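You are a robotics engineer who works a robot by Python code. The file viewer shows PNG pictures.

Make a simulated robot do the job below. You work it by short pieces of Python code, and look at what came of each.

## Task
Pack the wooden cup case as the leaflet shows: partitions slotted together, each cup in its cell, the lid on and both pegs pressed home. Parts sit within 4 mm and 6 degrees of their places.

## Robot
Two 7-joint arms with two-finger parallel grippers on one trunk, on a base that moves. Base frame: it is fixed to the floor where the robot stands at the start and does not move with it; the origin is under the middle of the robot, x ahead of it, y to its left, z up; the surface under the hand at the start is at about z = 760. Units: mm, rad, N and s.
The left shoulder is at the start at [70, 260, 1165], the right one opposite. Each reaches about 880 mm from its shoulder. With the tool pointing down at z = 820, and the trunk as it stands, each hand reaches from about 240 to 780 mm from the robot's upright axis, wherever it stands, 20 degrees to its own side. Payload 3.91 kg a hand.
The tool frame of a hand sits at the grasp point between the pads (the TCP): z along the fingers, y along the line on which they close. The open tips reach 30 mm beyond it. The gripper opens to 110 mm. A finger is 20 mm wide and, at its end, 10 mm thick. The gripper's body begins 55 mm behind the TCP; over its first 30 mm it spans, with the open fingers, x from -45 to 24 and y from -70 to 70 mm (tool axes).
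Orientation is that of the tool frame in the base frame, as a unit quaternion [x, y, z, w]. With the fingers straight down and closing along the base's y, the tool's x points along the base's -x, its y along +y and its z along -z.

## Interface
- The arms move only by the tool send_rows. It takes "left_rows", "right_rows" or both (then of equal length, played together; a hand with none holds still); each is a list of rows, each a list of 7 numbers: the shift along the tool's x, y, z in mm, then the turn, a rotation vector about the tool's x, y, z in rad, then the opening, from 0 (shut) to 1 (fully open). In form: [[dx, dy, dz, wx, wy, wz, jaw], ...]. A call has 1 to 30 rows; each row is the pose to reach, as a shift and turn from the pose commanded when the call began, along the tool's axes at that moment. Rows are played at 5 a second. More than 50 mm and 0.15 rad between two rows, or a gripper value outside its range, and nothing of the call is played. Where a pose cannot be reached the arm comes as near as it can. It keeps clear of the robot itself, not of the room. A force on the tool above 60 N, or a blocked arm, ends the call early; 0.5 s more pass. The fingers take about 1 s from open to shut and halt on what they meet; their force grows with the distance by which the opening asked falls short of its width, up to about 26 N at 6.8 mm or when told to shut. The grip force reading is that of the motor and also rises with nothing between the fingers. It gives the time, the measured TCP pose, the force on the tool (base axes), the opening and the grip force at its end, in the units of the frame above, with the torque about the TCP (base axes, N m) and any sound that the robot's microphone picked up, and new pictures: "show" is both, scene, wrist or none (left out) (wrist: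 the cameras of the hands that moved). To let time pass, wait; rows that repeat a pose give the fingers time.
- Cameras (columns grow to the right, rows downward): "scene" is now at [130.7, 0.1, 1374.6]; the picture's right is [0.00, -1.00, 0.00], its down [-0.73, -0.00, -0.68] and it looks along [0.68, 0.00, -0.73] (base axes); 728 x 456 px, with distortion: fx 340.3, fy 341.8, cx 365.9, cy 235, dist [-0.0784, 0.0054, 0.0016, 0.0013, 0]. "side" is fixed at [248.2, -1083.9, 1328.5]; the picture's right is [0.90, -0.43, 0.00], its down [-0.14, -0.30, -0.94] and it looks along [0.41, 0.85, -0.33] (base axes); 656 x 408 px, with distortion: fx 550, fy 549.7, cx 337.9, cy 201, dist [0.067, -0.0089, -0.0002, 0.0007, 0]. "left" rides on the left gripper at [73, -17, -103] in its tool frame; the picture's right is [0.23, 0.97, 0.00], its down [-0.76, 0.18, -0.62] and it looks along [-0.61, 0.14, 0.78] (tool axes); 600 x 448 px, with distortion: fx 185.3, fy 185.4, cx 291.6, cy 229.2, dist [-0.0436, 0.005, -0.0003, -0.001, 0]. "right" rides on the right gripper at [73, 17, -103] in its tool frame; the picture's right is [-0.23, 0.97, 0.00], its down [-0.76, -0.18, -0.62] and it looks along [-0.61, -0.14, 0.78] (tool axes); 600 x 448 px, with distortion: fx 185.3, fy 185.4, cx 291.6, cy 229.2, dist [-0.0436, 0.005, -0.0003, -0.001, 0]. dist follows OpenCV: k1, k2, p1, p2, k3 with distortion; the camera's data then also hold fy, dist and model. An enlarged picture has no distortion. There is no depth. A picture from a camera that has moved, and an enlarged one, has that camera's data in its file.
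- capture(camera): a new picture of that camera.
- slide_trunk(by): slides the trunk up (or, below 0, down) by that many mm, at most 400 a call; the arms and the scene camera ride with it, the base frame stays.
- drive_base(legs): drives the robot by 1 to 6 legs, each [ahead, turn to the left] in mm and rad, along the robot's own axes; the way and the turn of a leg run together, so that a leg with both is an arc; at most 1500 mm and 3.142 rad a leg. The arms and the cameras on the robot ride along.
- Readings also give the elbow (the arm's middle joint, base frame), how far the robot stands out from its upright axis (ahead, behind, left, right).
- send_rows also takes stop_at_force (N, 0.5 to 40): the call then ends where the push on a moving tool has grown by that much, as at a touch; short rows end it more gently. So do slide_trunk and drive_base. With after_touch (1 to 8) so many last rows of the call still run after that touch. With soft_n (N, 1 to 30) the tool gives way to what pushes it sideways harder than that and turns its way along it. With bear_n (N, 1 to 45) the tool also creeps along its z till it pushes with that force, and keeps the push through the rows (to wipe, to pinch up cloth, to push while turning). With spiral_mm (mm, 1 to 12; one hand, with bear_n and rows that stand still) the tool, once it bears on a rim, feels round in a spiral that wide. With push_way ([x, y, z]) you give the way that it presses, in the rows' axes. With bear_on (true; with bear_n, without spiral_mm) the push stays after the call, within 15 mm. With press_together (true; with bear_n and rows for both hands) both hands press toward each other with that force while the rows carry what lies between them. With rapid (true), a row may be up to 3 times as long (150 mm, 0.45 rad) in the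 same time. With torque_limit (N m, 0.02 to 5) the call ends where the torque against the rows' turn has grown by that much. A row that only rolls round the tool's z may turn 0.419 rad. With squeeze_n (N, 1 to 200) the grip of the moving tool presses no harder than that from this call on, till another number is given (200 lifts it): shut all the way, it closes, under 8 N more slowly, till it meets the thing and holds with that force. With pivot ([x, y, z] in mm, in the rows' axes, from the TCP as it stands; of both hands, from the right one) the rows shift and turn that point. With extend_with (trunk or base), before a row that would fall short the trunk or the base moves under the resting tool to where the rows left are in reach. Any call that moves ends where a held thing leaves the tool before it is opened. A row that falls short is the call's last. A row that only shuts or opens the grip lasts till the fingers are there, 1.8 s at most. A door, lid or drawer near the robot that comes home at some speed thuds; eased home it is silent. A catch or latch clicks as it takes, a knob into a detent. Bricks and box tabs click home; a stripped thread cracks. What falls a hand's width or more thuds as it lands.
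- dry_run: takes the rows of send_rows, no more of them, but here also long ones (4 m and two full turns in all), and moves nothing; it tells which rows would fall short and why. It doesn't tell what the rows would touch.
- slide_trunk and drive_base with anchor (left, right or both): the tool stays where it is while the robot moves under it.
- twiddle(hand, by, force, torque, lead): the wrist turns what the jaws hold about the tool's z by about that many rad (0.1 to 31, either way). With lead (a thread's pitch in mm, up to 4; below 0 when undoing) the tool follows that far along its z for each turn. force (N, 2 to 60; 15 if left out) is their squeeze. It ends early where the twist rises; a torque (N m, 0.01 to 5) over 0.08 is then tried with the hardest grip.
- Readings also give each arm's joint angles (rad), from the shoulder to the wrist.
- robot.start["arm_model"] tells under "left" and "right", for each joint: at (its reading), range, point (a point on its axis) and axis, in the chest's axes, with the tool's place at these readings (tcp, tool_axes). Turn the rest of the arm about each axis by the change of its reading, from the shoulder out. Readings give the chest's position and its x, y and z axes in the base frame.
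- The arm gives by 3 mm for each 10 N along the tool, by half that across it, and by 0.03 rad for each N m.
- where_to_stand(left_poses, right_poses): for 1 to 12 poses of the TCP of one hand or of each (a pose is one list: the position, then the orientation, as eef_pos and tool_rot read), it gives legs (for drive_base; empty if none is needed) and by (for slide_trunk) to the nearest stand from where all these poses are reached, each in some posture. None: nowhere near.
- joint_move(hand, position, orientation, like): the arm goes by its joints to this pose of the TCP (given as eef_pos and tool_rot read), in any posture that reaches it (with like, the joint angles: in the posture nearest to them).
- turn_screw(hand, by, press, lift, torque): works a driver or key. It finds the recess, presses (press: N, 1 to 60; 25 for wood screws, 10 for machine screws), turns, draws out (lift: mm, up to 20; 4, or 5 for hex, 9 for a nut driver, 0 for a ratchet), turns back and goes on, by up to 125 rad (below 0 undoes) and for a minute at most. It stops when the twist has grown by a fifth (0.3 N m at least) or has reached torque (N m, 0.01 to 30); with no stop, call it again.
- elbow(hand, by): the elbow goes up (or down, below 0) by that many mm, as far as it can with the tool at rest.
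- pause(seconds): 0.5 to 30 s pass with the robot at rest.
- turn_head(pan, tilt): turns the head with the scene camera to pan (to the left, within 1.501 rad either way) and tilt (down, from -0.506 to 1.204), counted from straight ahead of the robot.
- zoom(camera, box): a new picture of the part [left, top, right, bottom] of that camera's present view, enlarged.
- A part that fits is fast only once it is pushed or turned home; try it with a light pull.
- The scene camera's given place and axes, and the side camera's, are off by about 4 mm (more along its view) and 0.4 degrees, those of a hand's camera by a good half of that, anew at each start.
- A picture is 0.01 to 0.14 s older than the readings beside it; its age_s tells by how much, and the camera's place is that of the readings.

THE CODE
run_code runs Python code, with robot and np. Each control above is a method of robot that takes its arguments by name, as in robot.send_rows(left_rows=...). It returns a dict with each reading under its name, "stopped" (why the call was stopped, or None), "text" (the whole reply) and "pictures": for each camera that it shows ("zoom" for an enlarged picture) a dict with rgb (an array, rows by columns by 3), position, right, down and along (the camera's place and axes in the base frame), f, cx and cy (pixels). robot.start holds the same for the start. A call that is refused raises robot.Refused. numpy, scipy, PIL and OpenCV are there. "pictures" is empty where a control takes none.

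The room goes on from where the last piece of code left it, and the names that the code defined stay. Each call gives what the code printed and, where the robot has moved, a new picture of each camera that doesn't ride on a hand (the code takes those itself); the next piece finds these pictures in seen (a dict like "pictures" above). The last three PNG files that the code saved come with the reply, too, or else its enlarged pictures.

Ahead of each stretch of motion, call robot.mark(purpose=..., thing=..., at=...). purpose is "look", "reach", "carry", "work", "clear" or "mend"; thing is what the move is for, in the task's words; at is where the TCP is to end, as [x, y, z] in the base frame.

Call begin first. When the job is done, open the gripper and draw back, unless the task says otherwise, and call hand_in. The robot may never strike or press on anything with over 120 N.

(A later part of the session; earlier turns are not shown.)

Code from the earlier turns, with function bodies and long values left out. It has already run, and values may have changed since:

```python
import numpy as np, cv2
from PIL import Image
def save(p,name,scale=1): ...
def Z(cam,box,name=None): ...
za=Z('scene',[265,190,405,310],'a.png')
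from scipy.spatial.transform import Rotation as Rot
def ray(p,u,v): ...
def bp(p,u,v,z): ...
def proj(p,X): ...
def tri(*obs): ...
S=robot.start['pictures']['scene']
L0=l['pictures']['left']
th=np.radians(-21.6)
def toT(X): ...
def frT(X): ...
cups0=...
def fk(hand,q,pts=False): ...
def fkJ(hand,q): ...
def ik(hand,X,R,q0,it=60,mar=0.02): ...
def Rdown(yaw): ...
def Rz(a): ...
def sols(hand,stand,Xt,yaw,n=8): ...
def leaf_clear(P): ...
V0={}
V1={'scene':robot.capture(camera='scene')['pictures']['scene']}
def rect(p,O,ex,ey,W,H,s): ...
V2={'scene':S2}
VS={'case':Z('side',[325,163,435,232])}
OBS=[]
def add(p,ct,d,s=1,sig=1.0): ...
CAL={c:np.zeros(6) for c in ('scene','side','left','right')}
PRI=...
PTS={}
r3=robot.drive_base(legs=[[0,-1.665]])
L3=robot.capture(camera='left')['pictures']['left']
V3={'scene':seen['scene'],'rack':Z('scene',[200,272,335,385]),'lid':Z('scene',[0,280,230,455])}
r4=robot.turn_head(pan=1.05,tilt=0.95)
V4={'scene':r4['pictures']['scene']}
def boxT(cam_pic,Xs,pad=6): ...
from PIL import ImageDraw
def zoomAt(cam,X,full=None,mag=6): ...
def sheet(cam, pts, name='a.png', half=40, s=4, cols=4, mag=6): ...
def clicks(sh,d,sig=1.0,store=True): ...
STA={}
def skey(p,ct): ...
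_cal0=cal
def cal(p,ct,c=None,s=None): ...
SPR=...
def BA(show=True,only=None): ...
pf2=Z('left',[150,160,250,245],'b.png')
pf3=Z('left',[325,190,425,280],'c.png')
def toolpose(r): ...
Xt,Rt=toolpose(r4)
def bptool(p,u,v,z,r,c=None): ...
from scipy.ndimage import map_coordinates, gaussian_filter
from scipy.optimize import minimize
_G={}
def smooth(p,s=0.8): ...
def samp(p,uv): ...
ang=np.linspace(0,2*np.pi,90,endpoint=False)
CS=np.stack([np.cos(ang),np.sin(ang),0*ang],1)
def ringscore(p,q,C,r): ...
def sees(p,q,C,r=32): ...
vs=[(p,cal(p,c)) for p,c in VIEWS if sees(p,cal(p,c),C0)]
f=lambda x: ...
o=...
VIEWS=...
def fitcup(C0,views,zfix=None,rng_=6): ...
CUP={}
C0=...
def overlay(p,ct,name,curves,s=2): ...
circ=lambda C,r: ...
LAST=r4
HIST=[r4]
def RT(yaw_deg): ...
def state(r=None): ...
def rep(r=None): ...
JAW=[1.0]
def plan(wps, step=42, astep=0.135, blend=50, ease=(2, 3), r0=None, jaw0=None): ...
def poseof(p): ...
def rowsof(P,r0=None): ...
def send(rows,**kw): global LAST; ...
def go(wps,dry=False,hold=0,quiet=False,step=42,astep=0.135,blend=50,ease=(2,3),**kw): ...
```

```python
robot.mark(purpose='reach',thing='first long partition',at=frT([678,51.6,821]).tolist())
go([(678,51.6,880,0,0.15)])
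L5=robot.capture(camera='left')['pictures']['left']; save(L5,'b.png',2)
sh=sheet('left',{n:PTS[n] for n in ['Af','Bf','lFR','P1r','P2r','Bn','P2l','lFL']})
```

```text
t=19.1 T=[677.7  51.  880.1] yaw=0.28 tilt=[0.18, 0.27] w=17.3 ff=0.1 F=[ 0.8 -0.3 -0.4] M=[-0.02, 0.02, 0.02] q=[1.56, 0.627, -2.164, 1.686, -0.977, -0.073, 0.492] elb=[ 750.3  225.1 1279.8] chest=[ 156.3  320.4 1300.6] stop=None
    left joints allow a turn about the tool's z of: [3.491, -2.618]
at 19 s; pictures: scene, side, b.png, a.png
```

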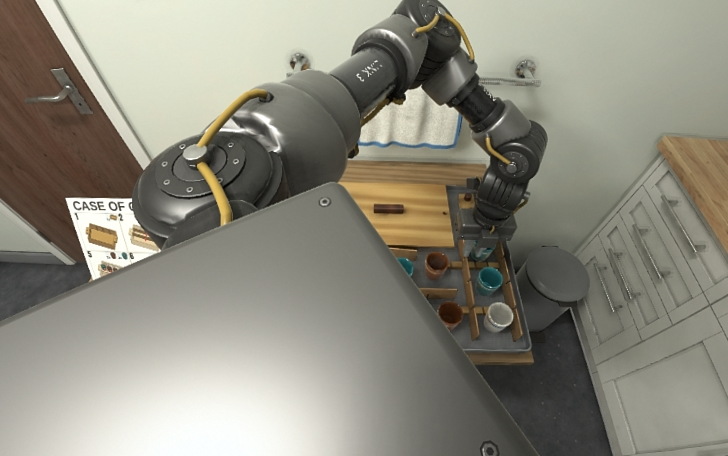

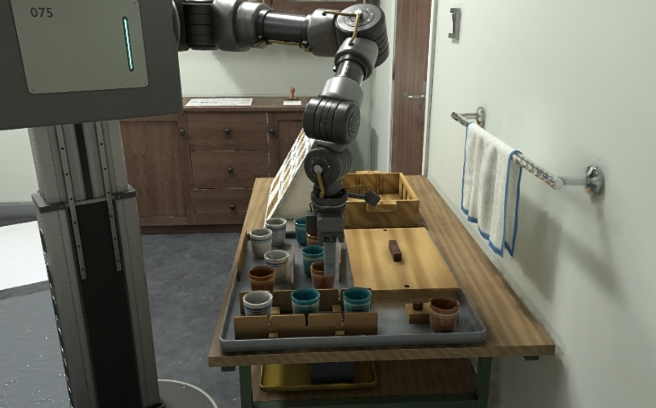

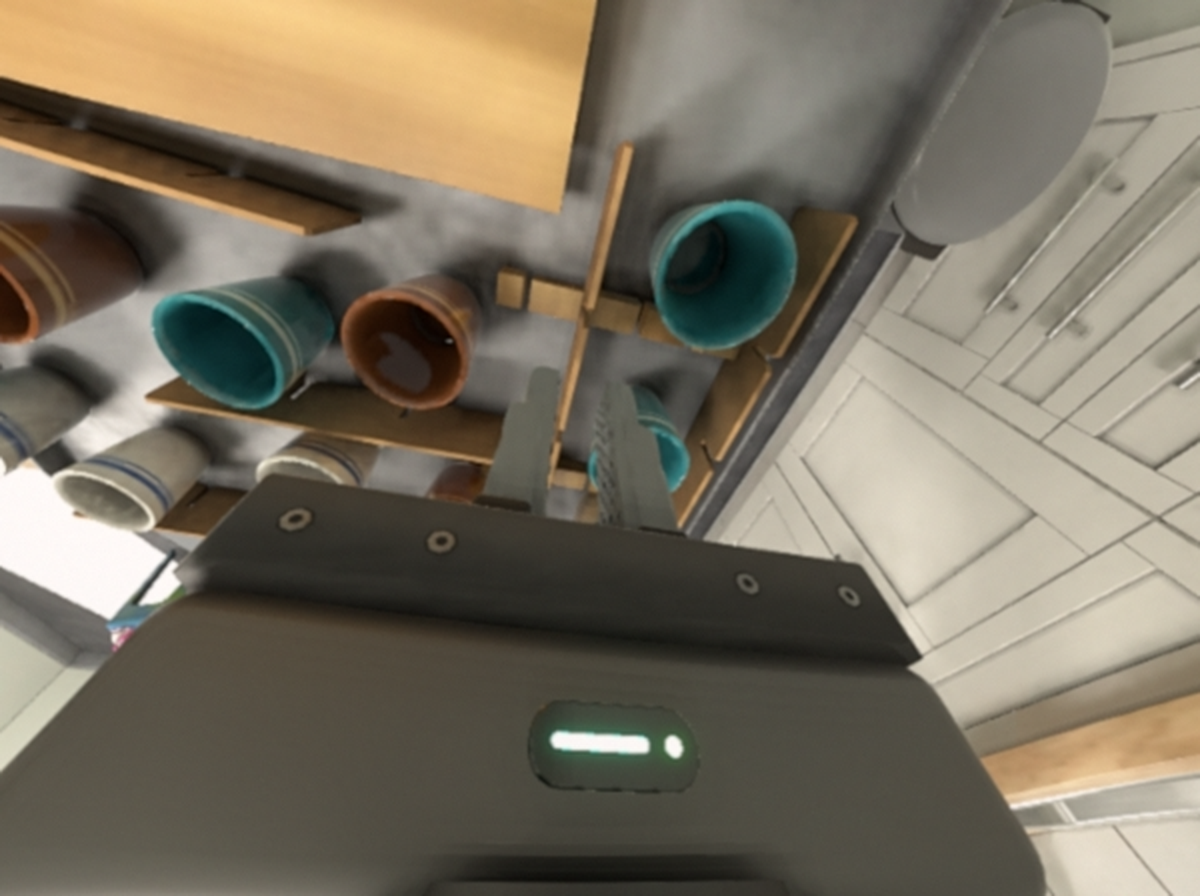

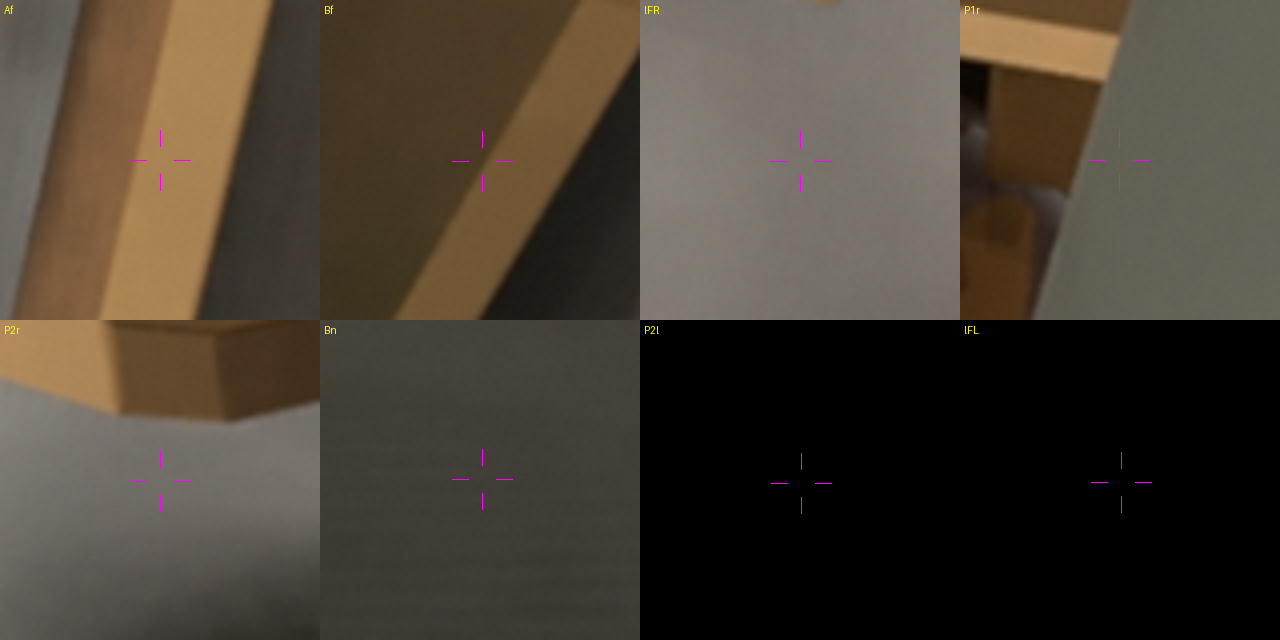

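```python
P5={n:PTS[n] for n in ['Af','Bf','lFR','P2r','P1l']}
sh=sheet('left',P5,half=100,s=2,cols=3)
Xt,Rt=toolpose(LAST); print('cam in tool',Rt.T@(L5['position']-Xt),(Rt.T@np.array([L5['right'],L5['down'],L5['along']]).T).T.round(4).tolist())
ps=zoomAt('side',frT([678,51,850])); overlay(ps,'side','b.png',[[Xt+Rt@np.array(a) for a in [(10,y,0),(10,y,30),(-10,y,30),(-10,y,0)]] for y in (-18.6,18.6)])
print(LAST['left_eef_pos'],LAST['left_tool_rot'])
```

```text
cam in tool [  74.2  -16.2 -103.3] [[0.2247, 0.9745, -0.003], [-0.7607, 0.1735, -0.6256], [-0.609, 0.143, 0.7801]]
[648.9, -202.1, 880.1] [0.983, -0.185, 0.002, -0.002]
at 19 s; pictures: a.png, b.png
```

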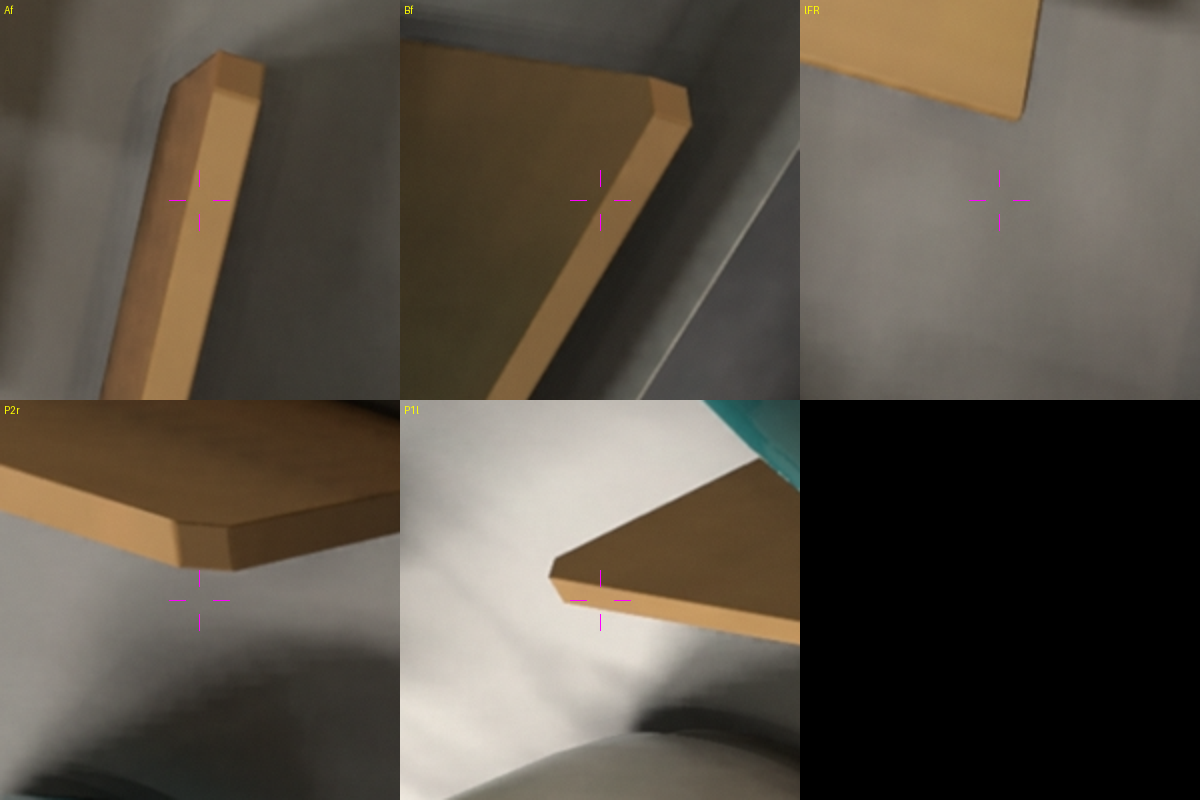

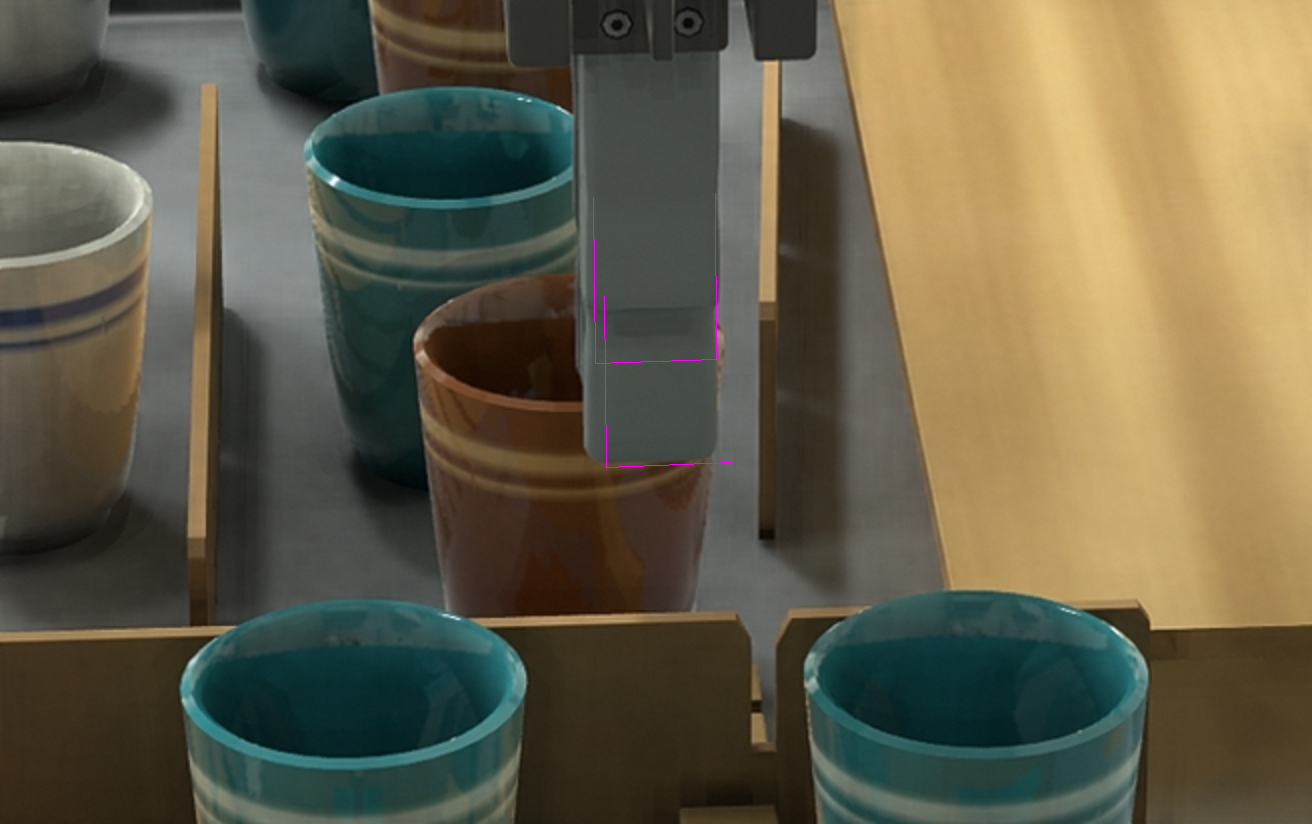

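```python
import inspect
FIX={}
def BA(show=True,only=None):
    names=sorted({o[0] for o in OBS if o[0] in FIX or len({skey(x[1],x[2]) for x in OBS if x[0]==o[0]})>1})
    obs=[o for o in OBS if o[0] in names]
    X0=[FIX[n][0] if n in FIX else PTS[n] if n in PTS else tri(*[(cal(o[1],o[2]),o[3],o[4]) for o in obs if o[0]==n])[0] for n in names]
    cts=list(CAL); sk=sorted({skey(o[1],o[2]) for o in obs}); ns=len(sk); o0=24+6*ns
    ci=np.array([cts.index(o[2]) for o in obs]); si=np.array([sk.index(skey(o[1],o[2])) for o in obs]); pi=np.array([names.index(o[0]) for o in obs])
    Bs=[];xy=[];w=[];pos=[]
    for o in obs:
        p=o[1];B=np.array([p['right'],p['down'],p['along']],float).T;U,_,Vt=np.linalg.svd(B);B=U@Vt
        q=dict(p);q['right'],q['down'],q['along']=B.T
        d=B.T@ray(q,o[3],o[4])[1]; Bs.append(B);xy.append(d[:2]/d[2]);w.append(p['f']/o[5]);pos.append(p['position'])
    Bs=np.array(Bs);xy=np.array(xy);w=np.array(w);pos=np.array(pos,float)
    pri=np.r_[np.concatenate([PRI[c] for c in cts]),np.concatenate([SPR[k[0]] for k in sk])]
    fi=[names.index(n) for n in FIX if n in names]; fX=np.array([FIX[names[i]][0] for i in fi]).reshape(-1,3); fs=np.array([FIX[names[i]][1] for i in fi]).reshape(-1,1)
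    def res(x):
        c=x[:24].reshape(4,6)[ci]+x[24:o0].reshape(-1,6)[si]; PP=x[o0:].reshape(-1,3); P=PP[pi]
        L=np.einsum('nji,nj->ni',Bs,P-pos)-c[:,:3]; L=Rot.from_rotvec(-c[:,3:]).apply(L)
        e=(L[:,:2]/L[:,2:]-xy)*w[:,None]
        e=e*np.sqrt(2/(np.sqrt(1+e*e/4)+1))
        return np.r_[e.ravel(),x[:o0]/pri,((PP[fi]-fX)/fs).ravel(),EXTRA(x[:24].reshape(4,6),dict(zip(names,PP)))]
    x=np.r_[np.concatenate([CAL[c] for c in cts]),np.concatenate([STA.get(k,np.zeros(6)) for k in sk]),np.ravel(X0)]
    sc=np.r_[pri,np.ones(3*len(names))]
    for it in range(12):
        r0=res(x); J=np.stack([(res(x+np.eye(len(x))[j]*sc[j]*1e-3)-r0)/1e-3 for j in range(len(x))],1)
        dx=np.linalg.solve(J.T@J+1e-6*np.eye(len(x)),-J.T@r0); x=x+dx*sc*(0.8 if it<8 else 0.5)
        if np.abs(dx).max()<0.02: break
    CAL.update(dict(zip(cts,x[:24].reshape(4,6)))); STA.update(dict(zip(sk,x[24:o0].reshape(-1,6)))); PTS.update(dict(zip(names,x[o0:].reshape(-1,3))))
    sd=np.sqrt(np.diag(np.linalg.inv(J.T@J+1e-6*np.eye(len(x)))))*sc
    if show:
        for i,c in enumerate(cts[:3]): print(c,CAL[c][:3],np.degrees(CAL[c][3:]).round(2).tolist(),'sd',sd[6*i:6*i+3])
        for i,n in enumerate(names):
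            if only is None or n in only: print(n,toT(PTS[n]),'sd',sd[o0+3*i:o0+3+3*i])
        e=res(x)[:2*len(obs)].reshape(-1,2); print('rms',np.sqrt(np.mean(e**2)).round(2),'big',[(o[0],o[2],ee) for o,ee in zip(obs,e) if np.abs(ee).max()>2])
        print('stations',[(k[0],(STA[k]/SPR[k[0]]).round(1).tolist()) for k in sk if np.abs(STA[k]/SPR[k[0]]).max()>1.5])
# nominal hand camera in the tool frame
NB=np.array([[0.2269,0.9739,0],[-0.7602,0.1771,-0.6251],[-0.6088,0.1418,0.7805]]).T; U,_,Vt=np.linalg.svd(NB); NB=U@Vt; NP=np.array([73,-17,-103.])
def intool(p):
    q=dict(p); q['position']=NP; q['right'],q['down'],q['along']=NB.T; return q
def bpt(p,u,v,z=None,y=None,c=None):
    o,d=ray(_cal0(intool(p),'left',c),u,v); return o+d*((z-o[2])/d[2] if z is not None else (y-o[1])/d[1])
FING=[(pf2,390,68),(pf2,394,188),(pf3,219,66),(pf3,168,156)]
def EXTRA(C,P):
    f=np.array([bpt(p,u,v,30,c=C[2]) for p,u,v in FING]); return np.r_[f.mean(0)[:2]/0.6]
clicks(sh,dict(Af=(237,95),Bf=(673,118),lFR=(1020,120),P2r=(178,543),P1l=(557,589)),sig=1.5)
FIX['tip5']=(Xt+Rt@np.array([0,17.0*np.sign(Rt[:,1]@frT([0,-1,0])),30]),0.9); add(ps,'side',dict(tip5=(652,461),P2r=(767,302),P1r=(197,539),P1l=(209,85)),2)
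BA()
print([bpt(p,u,v,30) for p,u,v in FING])
```

```text
scene [-2.8  0.2 -8.2] [0.01, 0.12, -0.11] sd [1.1 1.5 1.1]
side [ 0.5 -0.4 -3. ] [0.14, -0.18, -0.28] sd [1.9 1.7 1.8]
left [ 0.8 -0.1  4.4] [-0.03, 0.18, 0.13] sd [0.5 0.6 1. ]
Af [758.9  51.2 812.1] sd [0.5 0.5 0.9]
An [503.3  50.2 812.3] sd [0.5 0.4 0.9]
BL [947.4 779.2 838.3] sd [1.7 1.2 1.7]
BR [947.6 500.  838.2] sd [1.2 0.9 1.3]
Bf [759.  -42.1 812.3] sd [0.5 0.5 0.9]
Bn [503.4 -42.8 812.2] sd [0.5 0.5 0.9]
FR [734.7 499.7 837.8] sd [1.1 0.9 1.2]
P0l [483.2 379.2 810.2] sd [0.8 0.6 1.5]
P0r [481.6 188.2 816.4] sd [4.2 0.6 6.8]
P1l [603.5 274.3 811.4] sd [0.6 0.6 0.9]
P1r [604.   84.  811.5] sd [0.5 0.5 0.9]
P2l [721.4 359.7 809.3] sd [1.6 0.7 2.1]
P2r [705.8 169.7 812. ] sd [0.5 0.5 0.9]
fBL [938.5 769.4 769.5] sd [1.7 1.3 1.8]
hL [840.8 792.4 838.8] sd [1.7 1.3 1.7]
hR [841.1 486.3 838.6] sd [1.  0.8 1.2]
iBL [937.8 770.2 838.2] sd [1.7 1.2 1.7]
iBR [938.6 508.4 838.3] sd [1.2 0.9 1.4]
lBL [944.5 404.4 796.3] sd [1.1 0.9 1.3]
lBR [944.6  72.1 796.1] sd [0.8 0.7 1.1]
lFL [731.3 403.8 795.6] sd [0.9 0.8 1.2]
lFR [731.8  71.8 795.7] sd [0.5 0.5 1. ]
lidL [837.8 391.1 796.1] sd [0.9 0.7 1.1]
lidR [838.4  85.1 796. ] sd [0.7 0.6 1. ]
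lugLB [880.7 805.4 838.5] sd [1.7 1.3 1.7]
lugRB [881.1 473.5 838.7] sd [1.1 0.8 1.3]
lugRF [801.9 473.5 838.2] sd [1.  0.8 1.2]
tip5 [677.9  33.7 849.2] sd [0.6 0.8 0.8]
rms 0.53 big []
stations []
[array([  9. , -56.6,  30. ]), array([-10.2, -56.5,  30. ]), array([ 8.5, 56.1, 30. ]), array([-10.6,  55.6,  30. ])]
at 19 s; pictures: none, as the robot has not moved
```

```python
for p in (L3,pf2): print(p['position'].round(2).tolist(),np.round(p['right'],4).tolist(),np.round(p['along'],4).tolist())
for r_ in (r3,r4): print(r_['left_eef_pos'],r_['left_tool_rot'],r_['robot x, y, heading'])
for p in (S,V1['scene']): print(p['position'].round(2).tolist(),np.round(p['right'],4).tolist(),np.round(p['along'],4).tolist())
for p in (V4['scene'],seen['scene']): print(p['position'].round(2).tolist(),np.round(p['right'],4).tolist(),np.round(p['along'],4).tolist())
print({k[0:2]:v.round(4).tolist() for k,v in STA.items() if k[0]=='left'})
for p,r_ in ((L0,robot.start),(L3,r3),(pf2,r4),(L5,LAST)):
    X_,R_=toolpose(r_); print(R_.T@(p['position']-X_),(R_.T@np.array([p['right'],p['down'],p['along']]).T).T.round(4).tolist())
```

```text
[575.2, -184.3, 1291.9] [0.9206, 0.3904, -0.0] [0.2425, -0.572, -0.7837]
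[577.3, -185.3, 1291.9] [0.9201, 0.3917, 0.0004] [0.2442, -0.5728, -0.7824]
[604.8, -253.6, 1189.8] [0.644, 0.765, 0.001, 0.0] [259.1, 240.0, -1.395]
[607.2, -253.2, 1189.3] [0.644, 0.765, 0.001, -0.001] [259.1, 240.0, -1.393]
[130.7, 0.1, 1374.6] [0.0016, -1.0, 0.0] [0.6814, 0.0011, -0.7319]
[131.3, 0.1, 1508.6] [0.0016, -1.0, 0.0] [0.6811, 0.0011, -0.7322]
[340.3, 165.3, 1498.8] [-0.3391, -0.9408, -0.0002] [0.5473, -0.1971, -0.8134]
[340.5, 165.4, 1500.3] [-0.339, -0.9408, -0.0001] [0.5472, -0.1971, -0.8135]
{('left', np.float64(577.3)): [0.0877, 0.2006, -0.282, 0.0, 0.0008, -0.0], ('left', np.float64(723.4)): [-0.2886, 0.16, 0.4171, -0.0006, -0.0009, 0.0001]}
[  73.   -16.5 -102.4] [[0.228, 0.9735, 0.002], [-0.7625, 0.18, -0.6213], [-0.6054, 0.14, 0.7835]]
[  73.5  -17.2 -102. ] [[0.2277, 0.9737, 0.0018], [-0.7623, 0.1795, -0.6219], [-0.606, 0.1402, 0.7831]]
[  72.3  -17.9 -102.4] [[0.2291, 0.9734, 0.0005], [-0.7598, 0.1792, -0.6249], [-0.6083, 0.1428, 0.7807]]
[  74.2  -16.2 -103.3] [[0.2247, 0.9745, -0.003], [-0.7607, 0.1735, -0.6256], [-0.609, 0.143, 0.7801]]
at 19 s; pictures: none, as the robot has not moved
```

```python
SPR['left']=[.8,.8,.8,.0015,.0015,.0015]; SPR['scene']=[.6,.6,.6,.0008,.0008,.0008]
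NB=np.array([[0.2268,0.9739,0],[-0.7613,0.1773,-0.6236],[-0.6074,0.1414,0.7817]]).T; U,_,Vt=np.linalg.svd(NB); NB=U@Vt
BA(only=['Af','An','Bf','Bn','hL','hR'])
def tool_from_pic(p,s=None):
    q=_cal0(p,'left',STA.get(skey(p,'left'),np.zeros(6)) if s is None else s); B=np.array([q['right'],q['down'],q['along']]).T
    R=B@NB.T; return q['position']-R@NP,R
EST=list(tool_from_pic(L5))
def mix(A,B,g): return [A[0]+(B[0]-A[0])*g,Rot.from_rotvec(Rot.from_matrix(B[1]@A[1].T).as_rotvec()*g).as_matrix()@A[1]]
def stateof(X,R):
    xT=toT(R[:,0]); zT=toT(R[:,2]); return toT(X),np.degrees(np.arctan2(xT[1],xT[0])),np.degrees(zT[:2])
def pst(P): X,y,t=stateof(*P); return f"{X} yaw {y:.2f} tilt {t.round(2).tolist()}"
def plan(wps,step=42,astep=0.135,blend=50,ease=(2,3)):
    X,y,t=stateof(*EST); w0=wps[0][3]; y=y+360*np.round((w0-y)/360)
    W=[np.r_[X,y,JAW[0],t]]+[np.r_[w,np.zeros(7-len(w))].astype(float) for w in wps]
    P=[W[0]]
    for i in range(1,len(W)-1):
        a,b,c=W[i-1],W[i],W[i+1]; la,lc=np.linalg.norm((b-a)[:3])+1e-6,np.linalg.norm((c-b)[:3])+1e-6
        bl=blend[i-1] if hasattr(blend,'__len__') else blend
        p0=b+(a-b)*min(.5,bl/la); p2=b+(c-b)*min(.5,bl/lc)
        P+=[(1-s)**2*p0+2*s*(1-s)*b+s*s*p2 for s in np.linspace(0,1,15)]
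    P.append(W[-1]); P=np.array(P); d=np.diff(P,axis=0)
    c=np.maximum.reduce([np.linalg.norm(d[:,:3],axis=1)/step,np.radians(np.linalg.norm(d[:,[3,5,6]],axis=1))/astep,np.abs(d[:,4])/0.25,np.full(len(d),1e-6)]); s=np.r_[0,np.cumsum(c)]
    n=1
    while True:
        k=np.arange(n)+1; v=np.minimum(1,np.minimum(k/(ease[0]+1),(n+1-k)/(ease[1]+1)))
        if v.sum()>=s[-1]: break
        n+=1
    ss=np.cumsum(v)/v.sum()*s[-1]
    return np.stack([np.interp(ss,s,P[:,j]) for j in range(7)],1)
def rowsof(P):
    X0,R0=EST; rows=[]
    for p in P:
        X,R=poseof(p); rows.append([*(R0.T@(X-X0)),*Rot.from_matrix(R0.T@R).as_rotvec(),float(np.clip(p[4],0,1))])
    return [[round(float(x),5) for x in r] for r in rows]
def send(rows,gain=0.25,**kw):
    global LAST
    LAST=robot.send_rows(left_rows=rows,**kw); HIST.append(LAST); JAW[0]=rows[-1][6]
    M=list(toolpose(LAST)); X0,R0=EST; e=rows[-1]
    pred=[X0+R0@np.array(e[:3]),R0@Rot.from_rotvec(e[3:6]).as_matrix()]
    if LAST['stopped'] or np.linalg.norm(pred[0]-M[0])>6 or 'bear_n' in kw or 'soft_n' in kw: EST[:]=M
    else: EST[:]=mix(pred,M,gain)
    return LAST
def grip(j,**kw):
    r=send([[0,0,0,0,0,0,j]],gain=0.1,**kw); rep(); return r
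print(pst(EST)); A_f,A_n=toT(PTS['Af']),toT(PTS['An'])
yawA=np.degrees(np.arctan2(*(A_f-A_n)[[1,0]])); gA=A_n+(A_f-A_n)*(680-A_n[0])/(A_f[0]-A_n[0]); print(yawA,gA)
go([(gA[0],gA[1],862,yawA,0.15),(gA[0],gA[1],gA[2]+8,yawA,0.15)],step=25,blend=15,ease=(1,2))
L6=robot.capture(camera='left')['pictures']['left']; save(L6,'b.png',2)
grip(0)
L7=robot.capture(camera='left')['pictures']['left']; save(L7,'a.png',2)
```

```text
scene [-2.9  0.3 -8.3] [0.02, 0.12, -0.11] sd [1.2 1.6 1.2]
side [ 0.6 -0.7 -3.2] [0.15, -0.19, -0.26] sd [1.9 1.7 2.1]
left [1.2 0.1 3.9] [-0.02, 0.13, 0.09] sd [0.6 0.6 1.1]
Af [758.7  51.3 812.4] sd [0.6 0.7 1. ]
An [503.   50.4 812.8] sd [0.6 0.6 1. ]
Bf [758.8 -41.9 812.6] sd [0.7 0.7 0.9]
Bn [503.2 -42.6 812.6] sd [0.6 0.6 1. ]
hL [840.5 792.2 839.3] sd [1.8 1.5 1.8]
hR [840.9 486.3 839. ] sd [1.2 1.  1.3]
rms 0.52 big []
stations []
[677.6  50.5 880.1] yaw 0.13 tilt [0.05, 0.09]
0.19800521925019457 [680.   51.  812.5]
t=20.2 T=[680.9  50.9 820.5] yaw=0.17 tilt=[-0.05, -0.36] w=17.3 ff=0.0 F=[ 0.4  0.1 -0.5] M=[-0.01, 0.02, 0.01] q=[1.414, 0.607, -2.128, 1.553, -0.918, -0.12, 0.396] elb=[ 746.5  226.9 1232.1] chest=[ 156.8  320.  1298.9] stop=None
    left joints allow a turn about the tool's z of: [3.491, -2.793]
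t=21.0 T=[680.8  50.8 820.3] yaw=0.17 tilt=[-0.05, -0.36] w=1.7 ff=26.2 F=[-0.6  0.9  0.6] M=[0.01, 0.01, 0.0] q=[1.414, 0.607, -2.128, 1.553, -0.918, -0.12, 0.396] elb=[ 745.8  222.5 1230.1] chest=[ 156.8  320.2 1298.9] stop=None
    left joints allow a turn about the tool's z of: [3.491, -2.793]
at 21 s; pictures: scene, side, b.png, a.png
```

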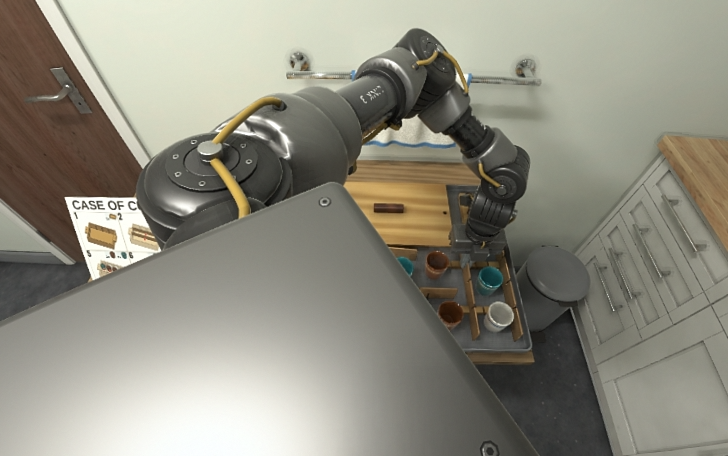

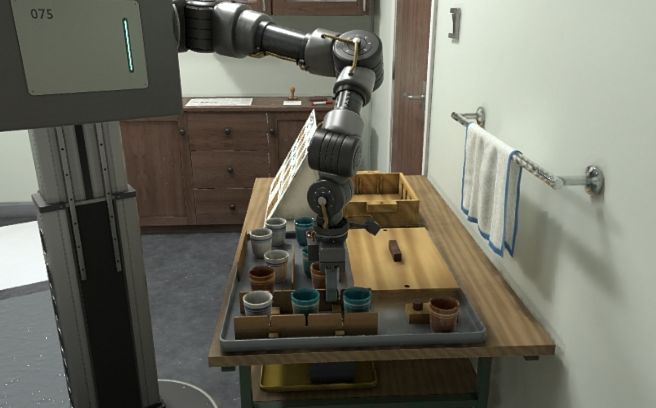

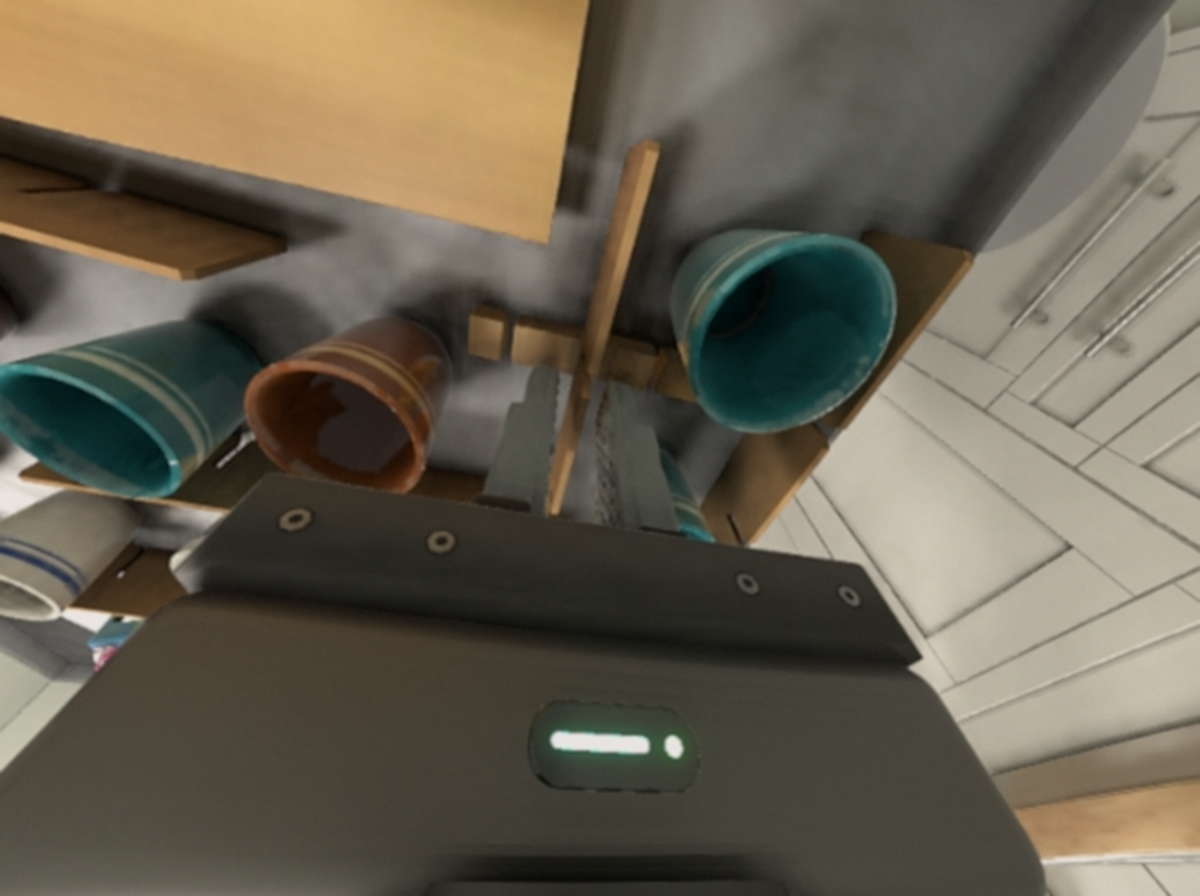

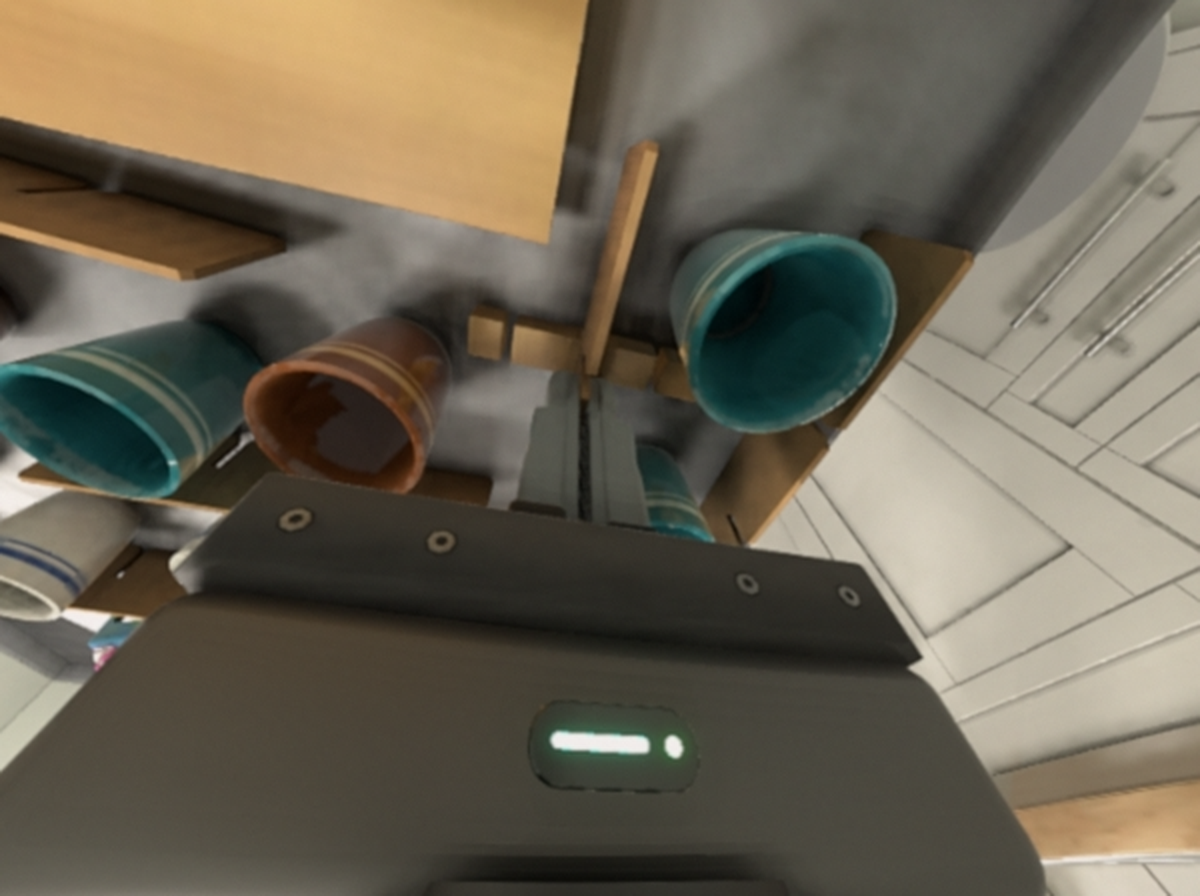

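```python
sh7=sheet('left',{n:PTS[n] for n in ['Af','Bf','lFR','P2r','P1l','P1r']},name='b.png',half=60,s=3,cols=3)
qs=cal(VS['case'],'side')
def bpv(q,u,v,vT):
    o,d=ray(q,u,v);o=toT(o);d=toT(d);return o+d*(vT-o[1])/d[1]
for n,(u,v) in dict(g1a=(387,180),g1b=(431,180),g2a=(630,176),g2b=(674,175),s1=(408,209),s2=(652,206),f1=(406,380),f2=(648,376)).items(): print(n,bpv(qs,u/2-.25,v/2-.25,766))
path=[(680,51,915,0.2,0),(800,190,920,55,0),(870,430,920,90,0),(874,688,915,90,0),(874,688,903,90,0)]
go(path,dry=True)
robot.mark(purpose='carry',thing='first long partition',at=frT([874,688,826]).tolist())
go(path,blend=[25,80,80,10])
L8=robot.capture(camera='left')['pictures']['left']; save(L8,'a.png',2)
```

```text
g1a [801.8 766.  826.2]
g1b [813.7 766.  826. ]
g2a [867.5 766.  826.3]
g2b [879.4 766.  826.4]
s1 [807.6 766.  818. ]
s2 [873.7 766.  817.8]
f1 [807.8 766.  769.5]
f2 [874.  766.  769.4]
24 rows: every row is in reach
t=26.3 T=[875.4 687.2 901.9] yaw=89.74 tilt=[0.03, -0.16] w=1.7 ff=26.0 F=[0.1 0.3 0.8] M=[-0.01, 0.03, -0.01] q=[1.553, 1.937, -2.149, 1.182, -1.012, 0.222, 0.321] elb=[ 664.9  681.1 1281.9] chest=[ 156.5  319.8 1295.8] stop=None
    left joints allow a turn about the tool's z of: [3.84, -2.967]
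at 26 s; pictures: scene, side, b.png, a.png
```

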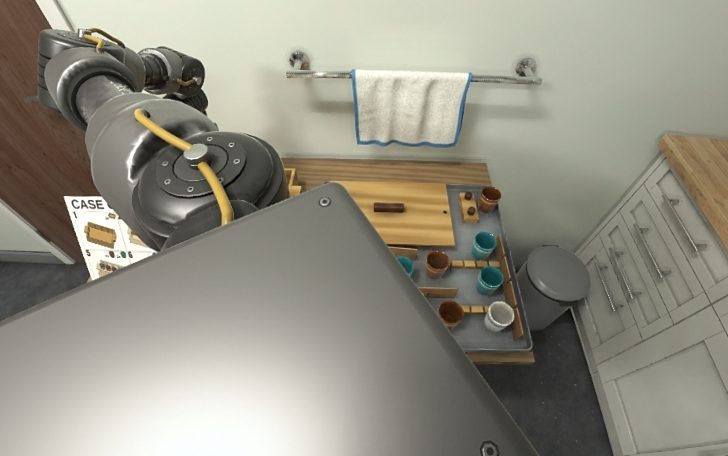

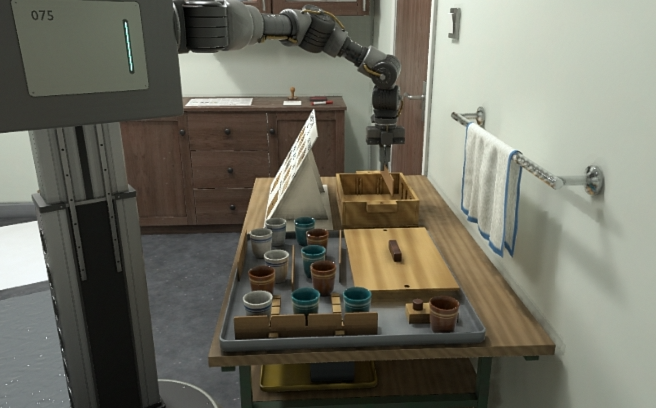

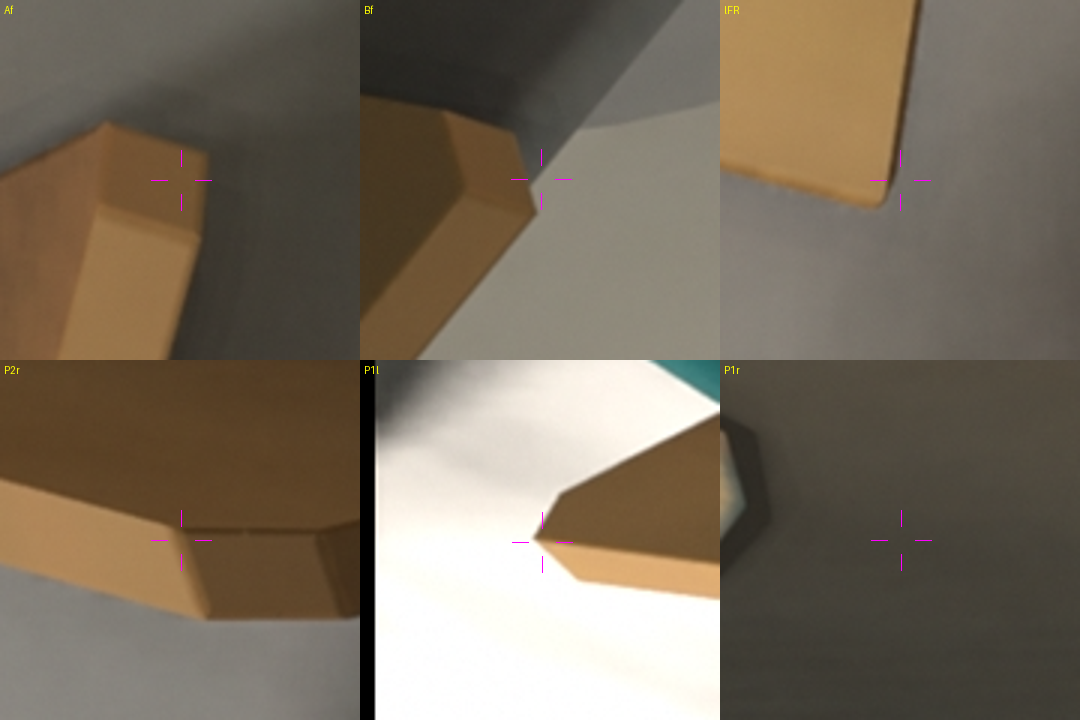

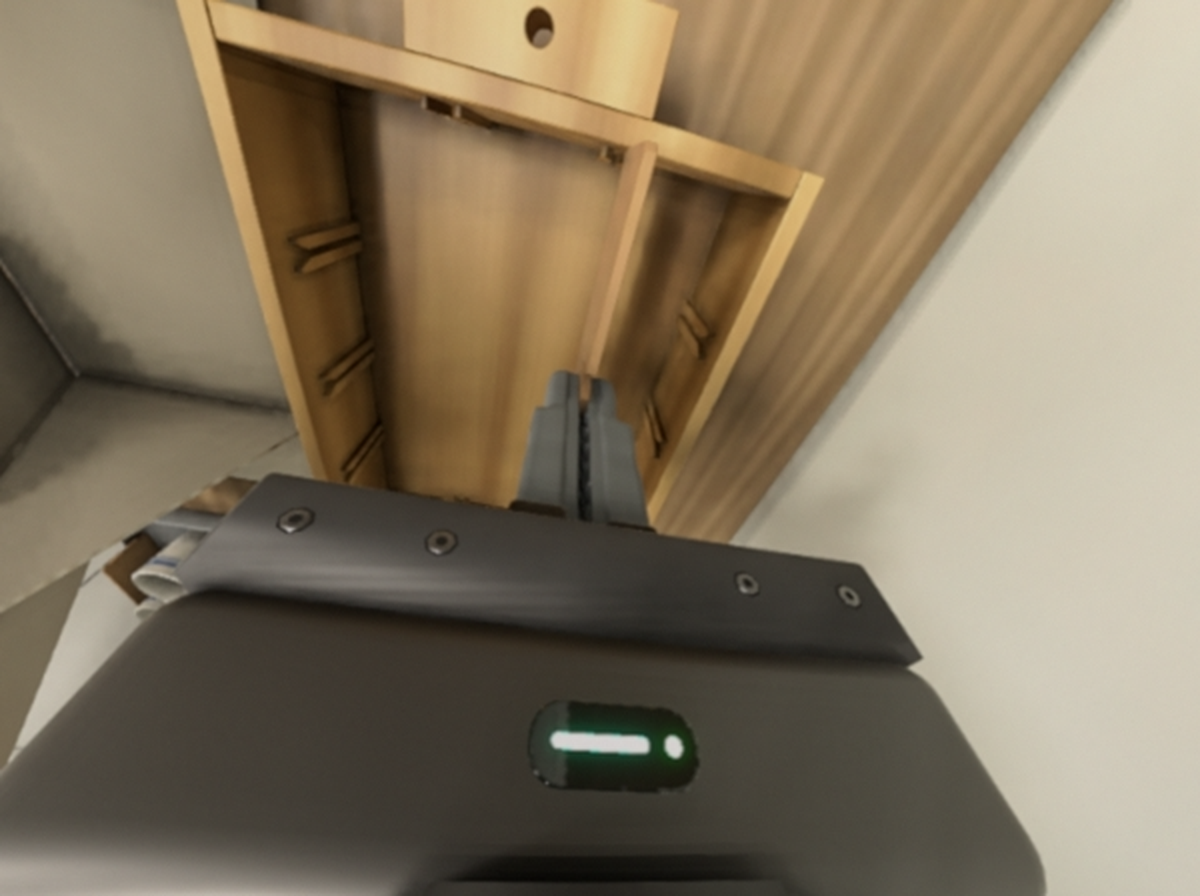

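```python
clicks(sh7,dict(Af=(149,218),Bf=(501,203),lFR=(880,207),P2r=(192,572),P1l=(556,559)),sig=2)
Xt,Rt=toolpose(LAST)
sh8=sheet('left',dict(hL=PTS['hL'],BL=PTS['BL'],iBL=PTS['iBL'],lugLB=PTS['lugLB'],iFL=frT([743.5,770,838.8]),end=Xt+Rt@np.array([79,0,8])),half=100,s=2,cols=3)
pe=zoomAt('left',frT([874,766,830])); save(pe,'b.png',2)
psd=Z('side',[345,150,435,215]); save(psd,'c.png',2)
```

```text
at 26 s; pictures: a.png, b.png, c.png
```

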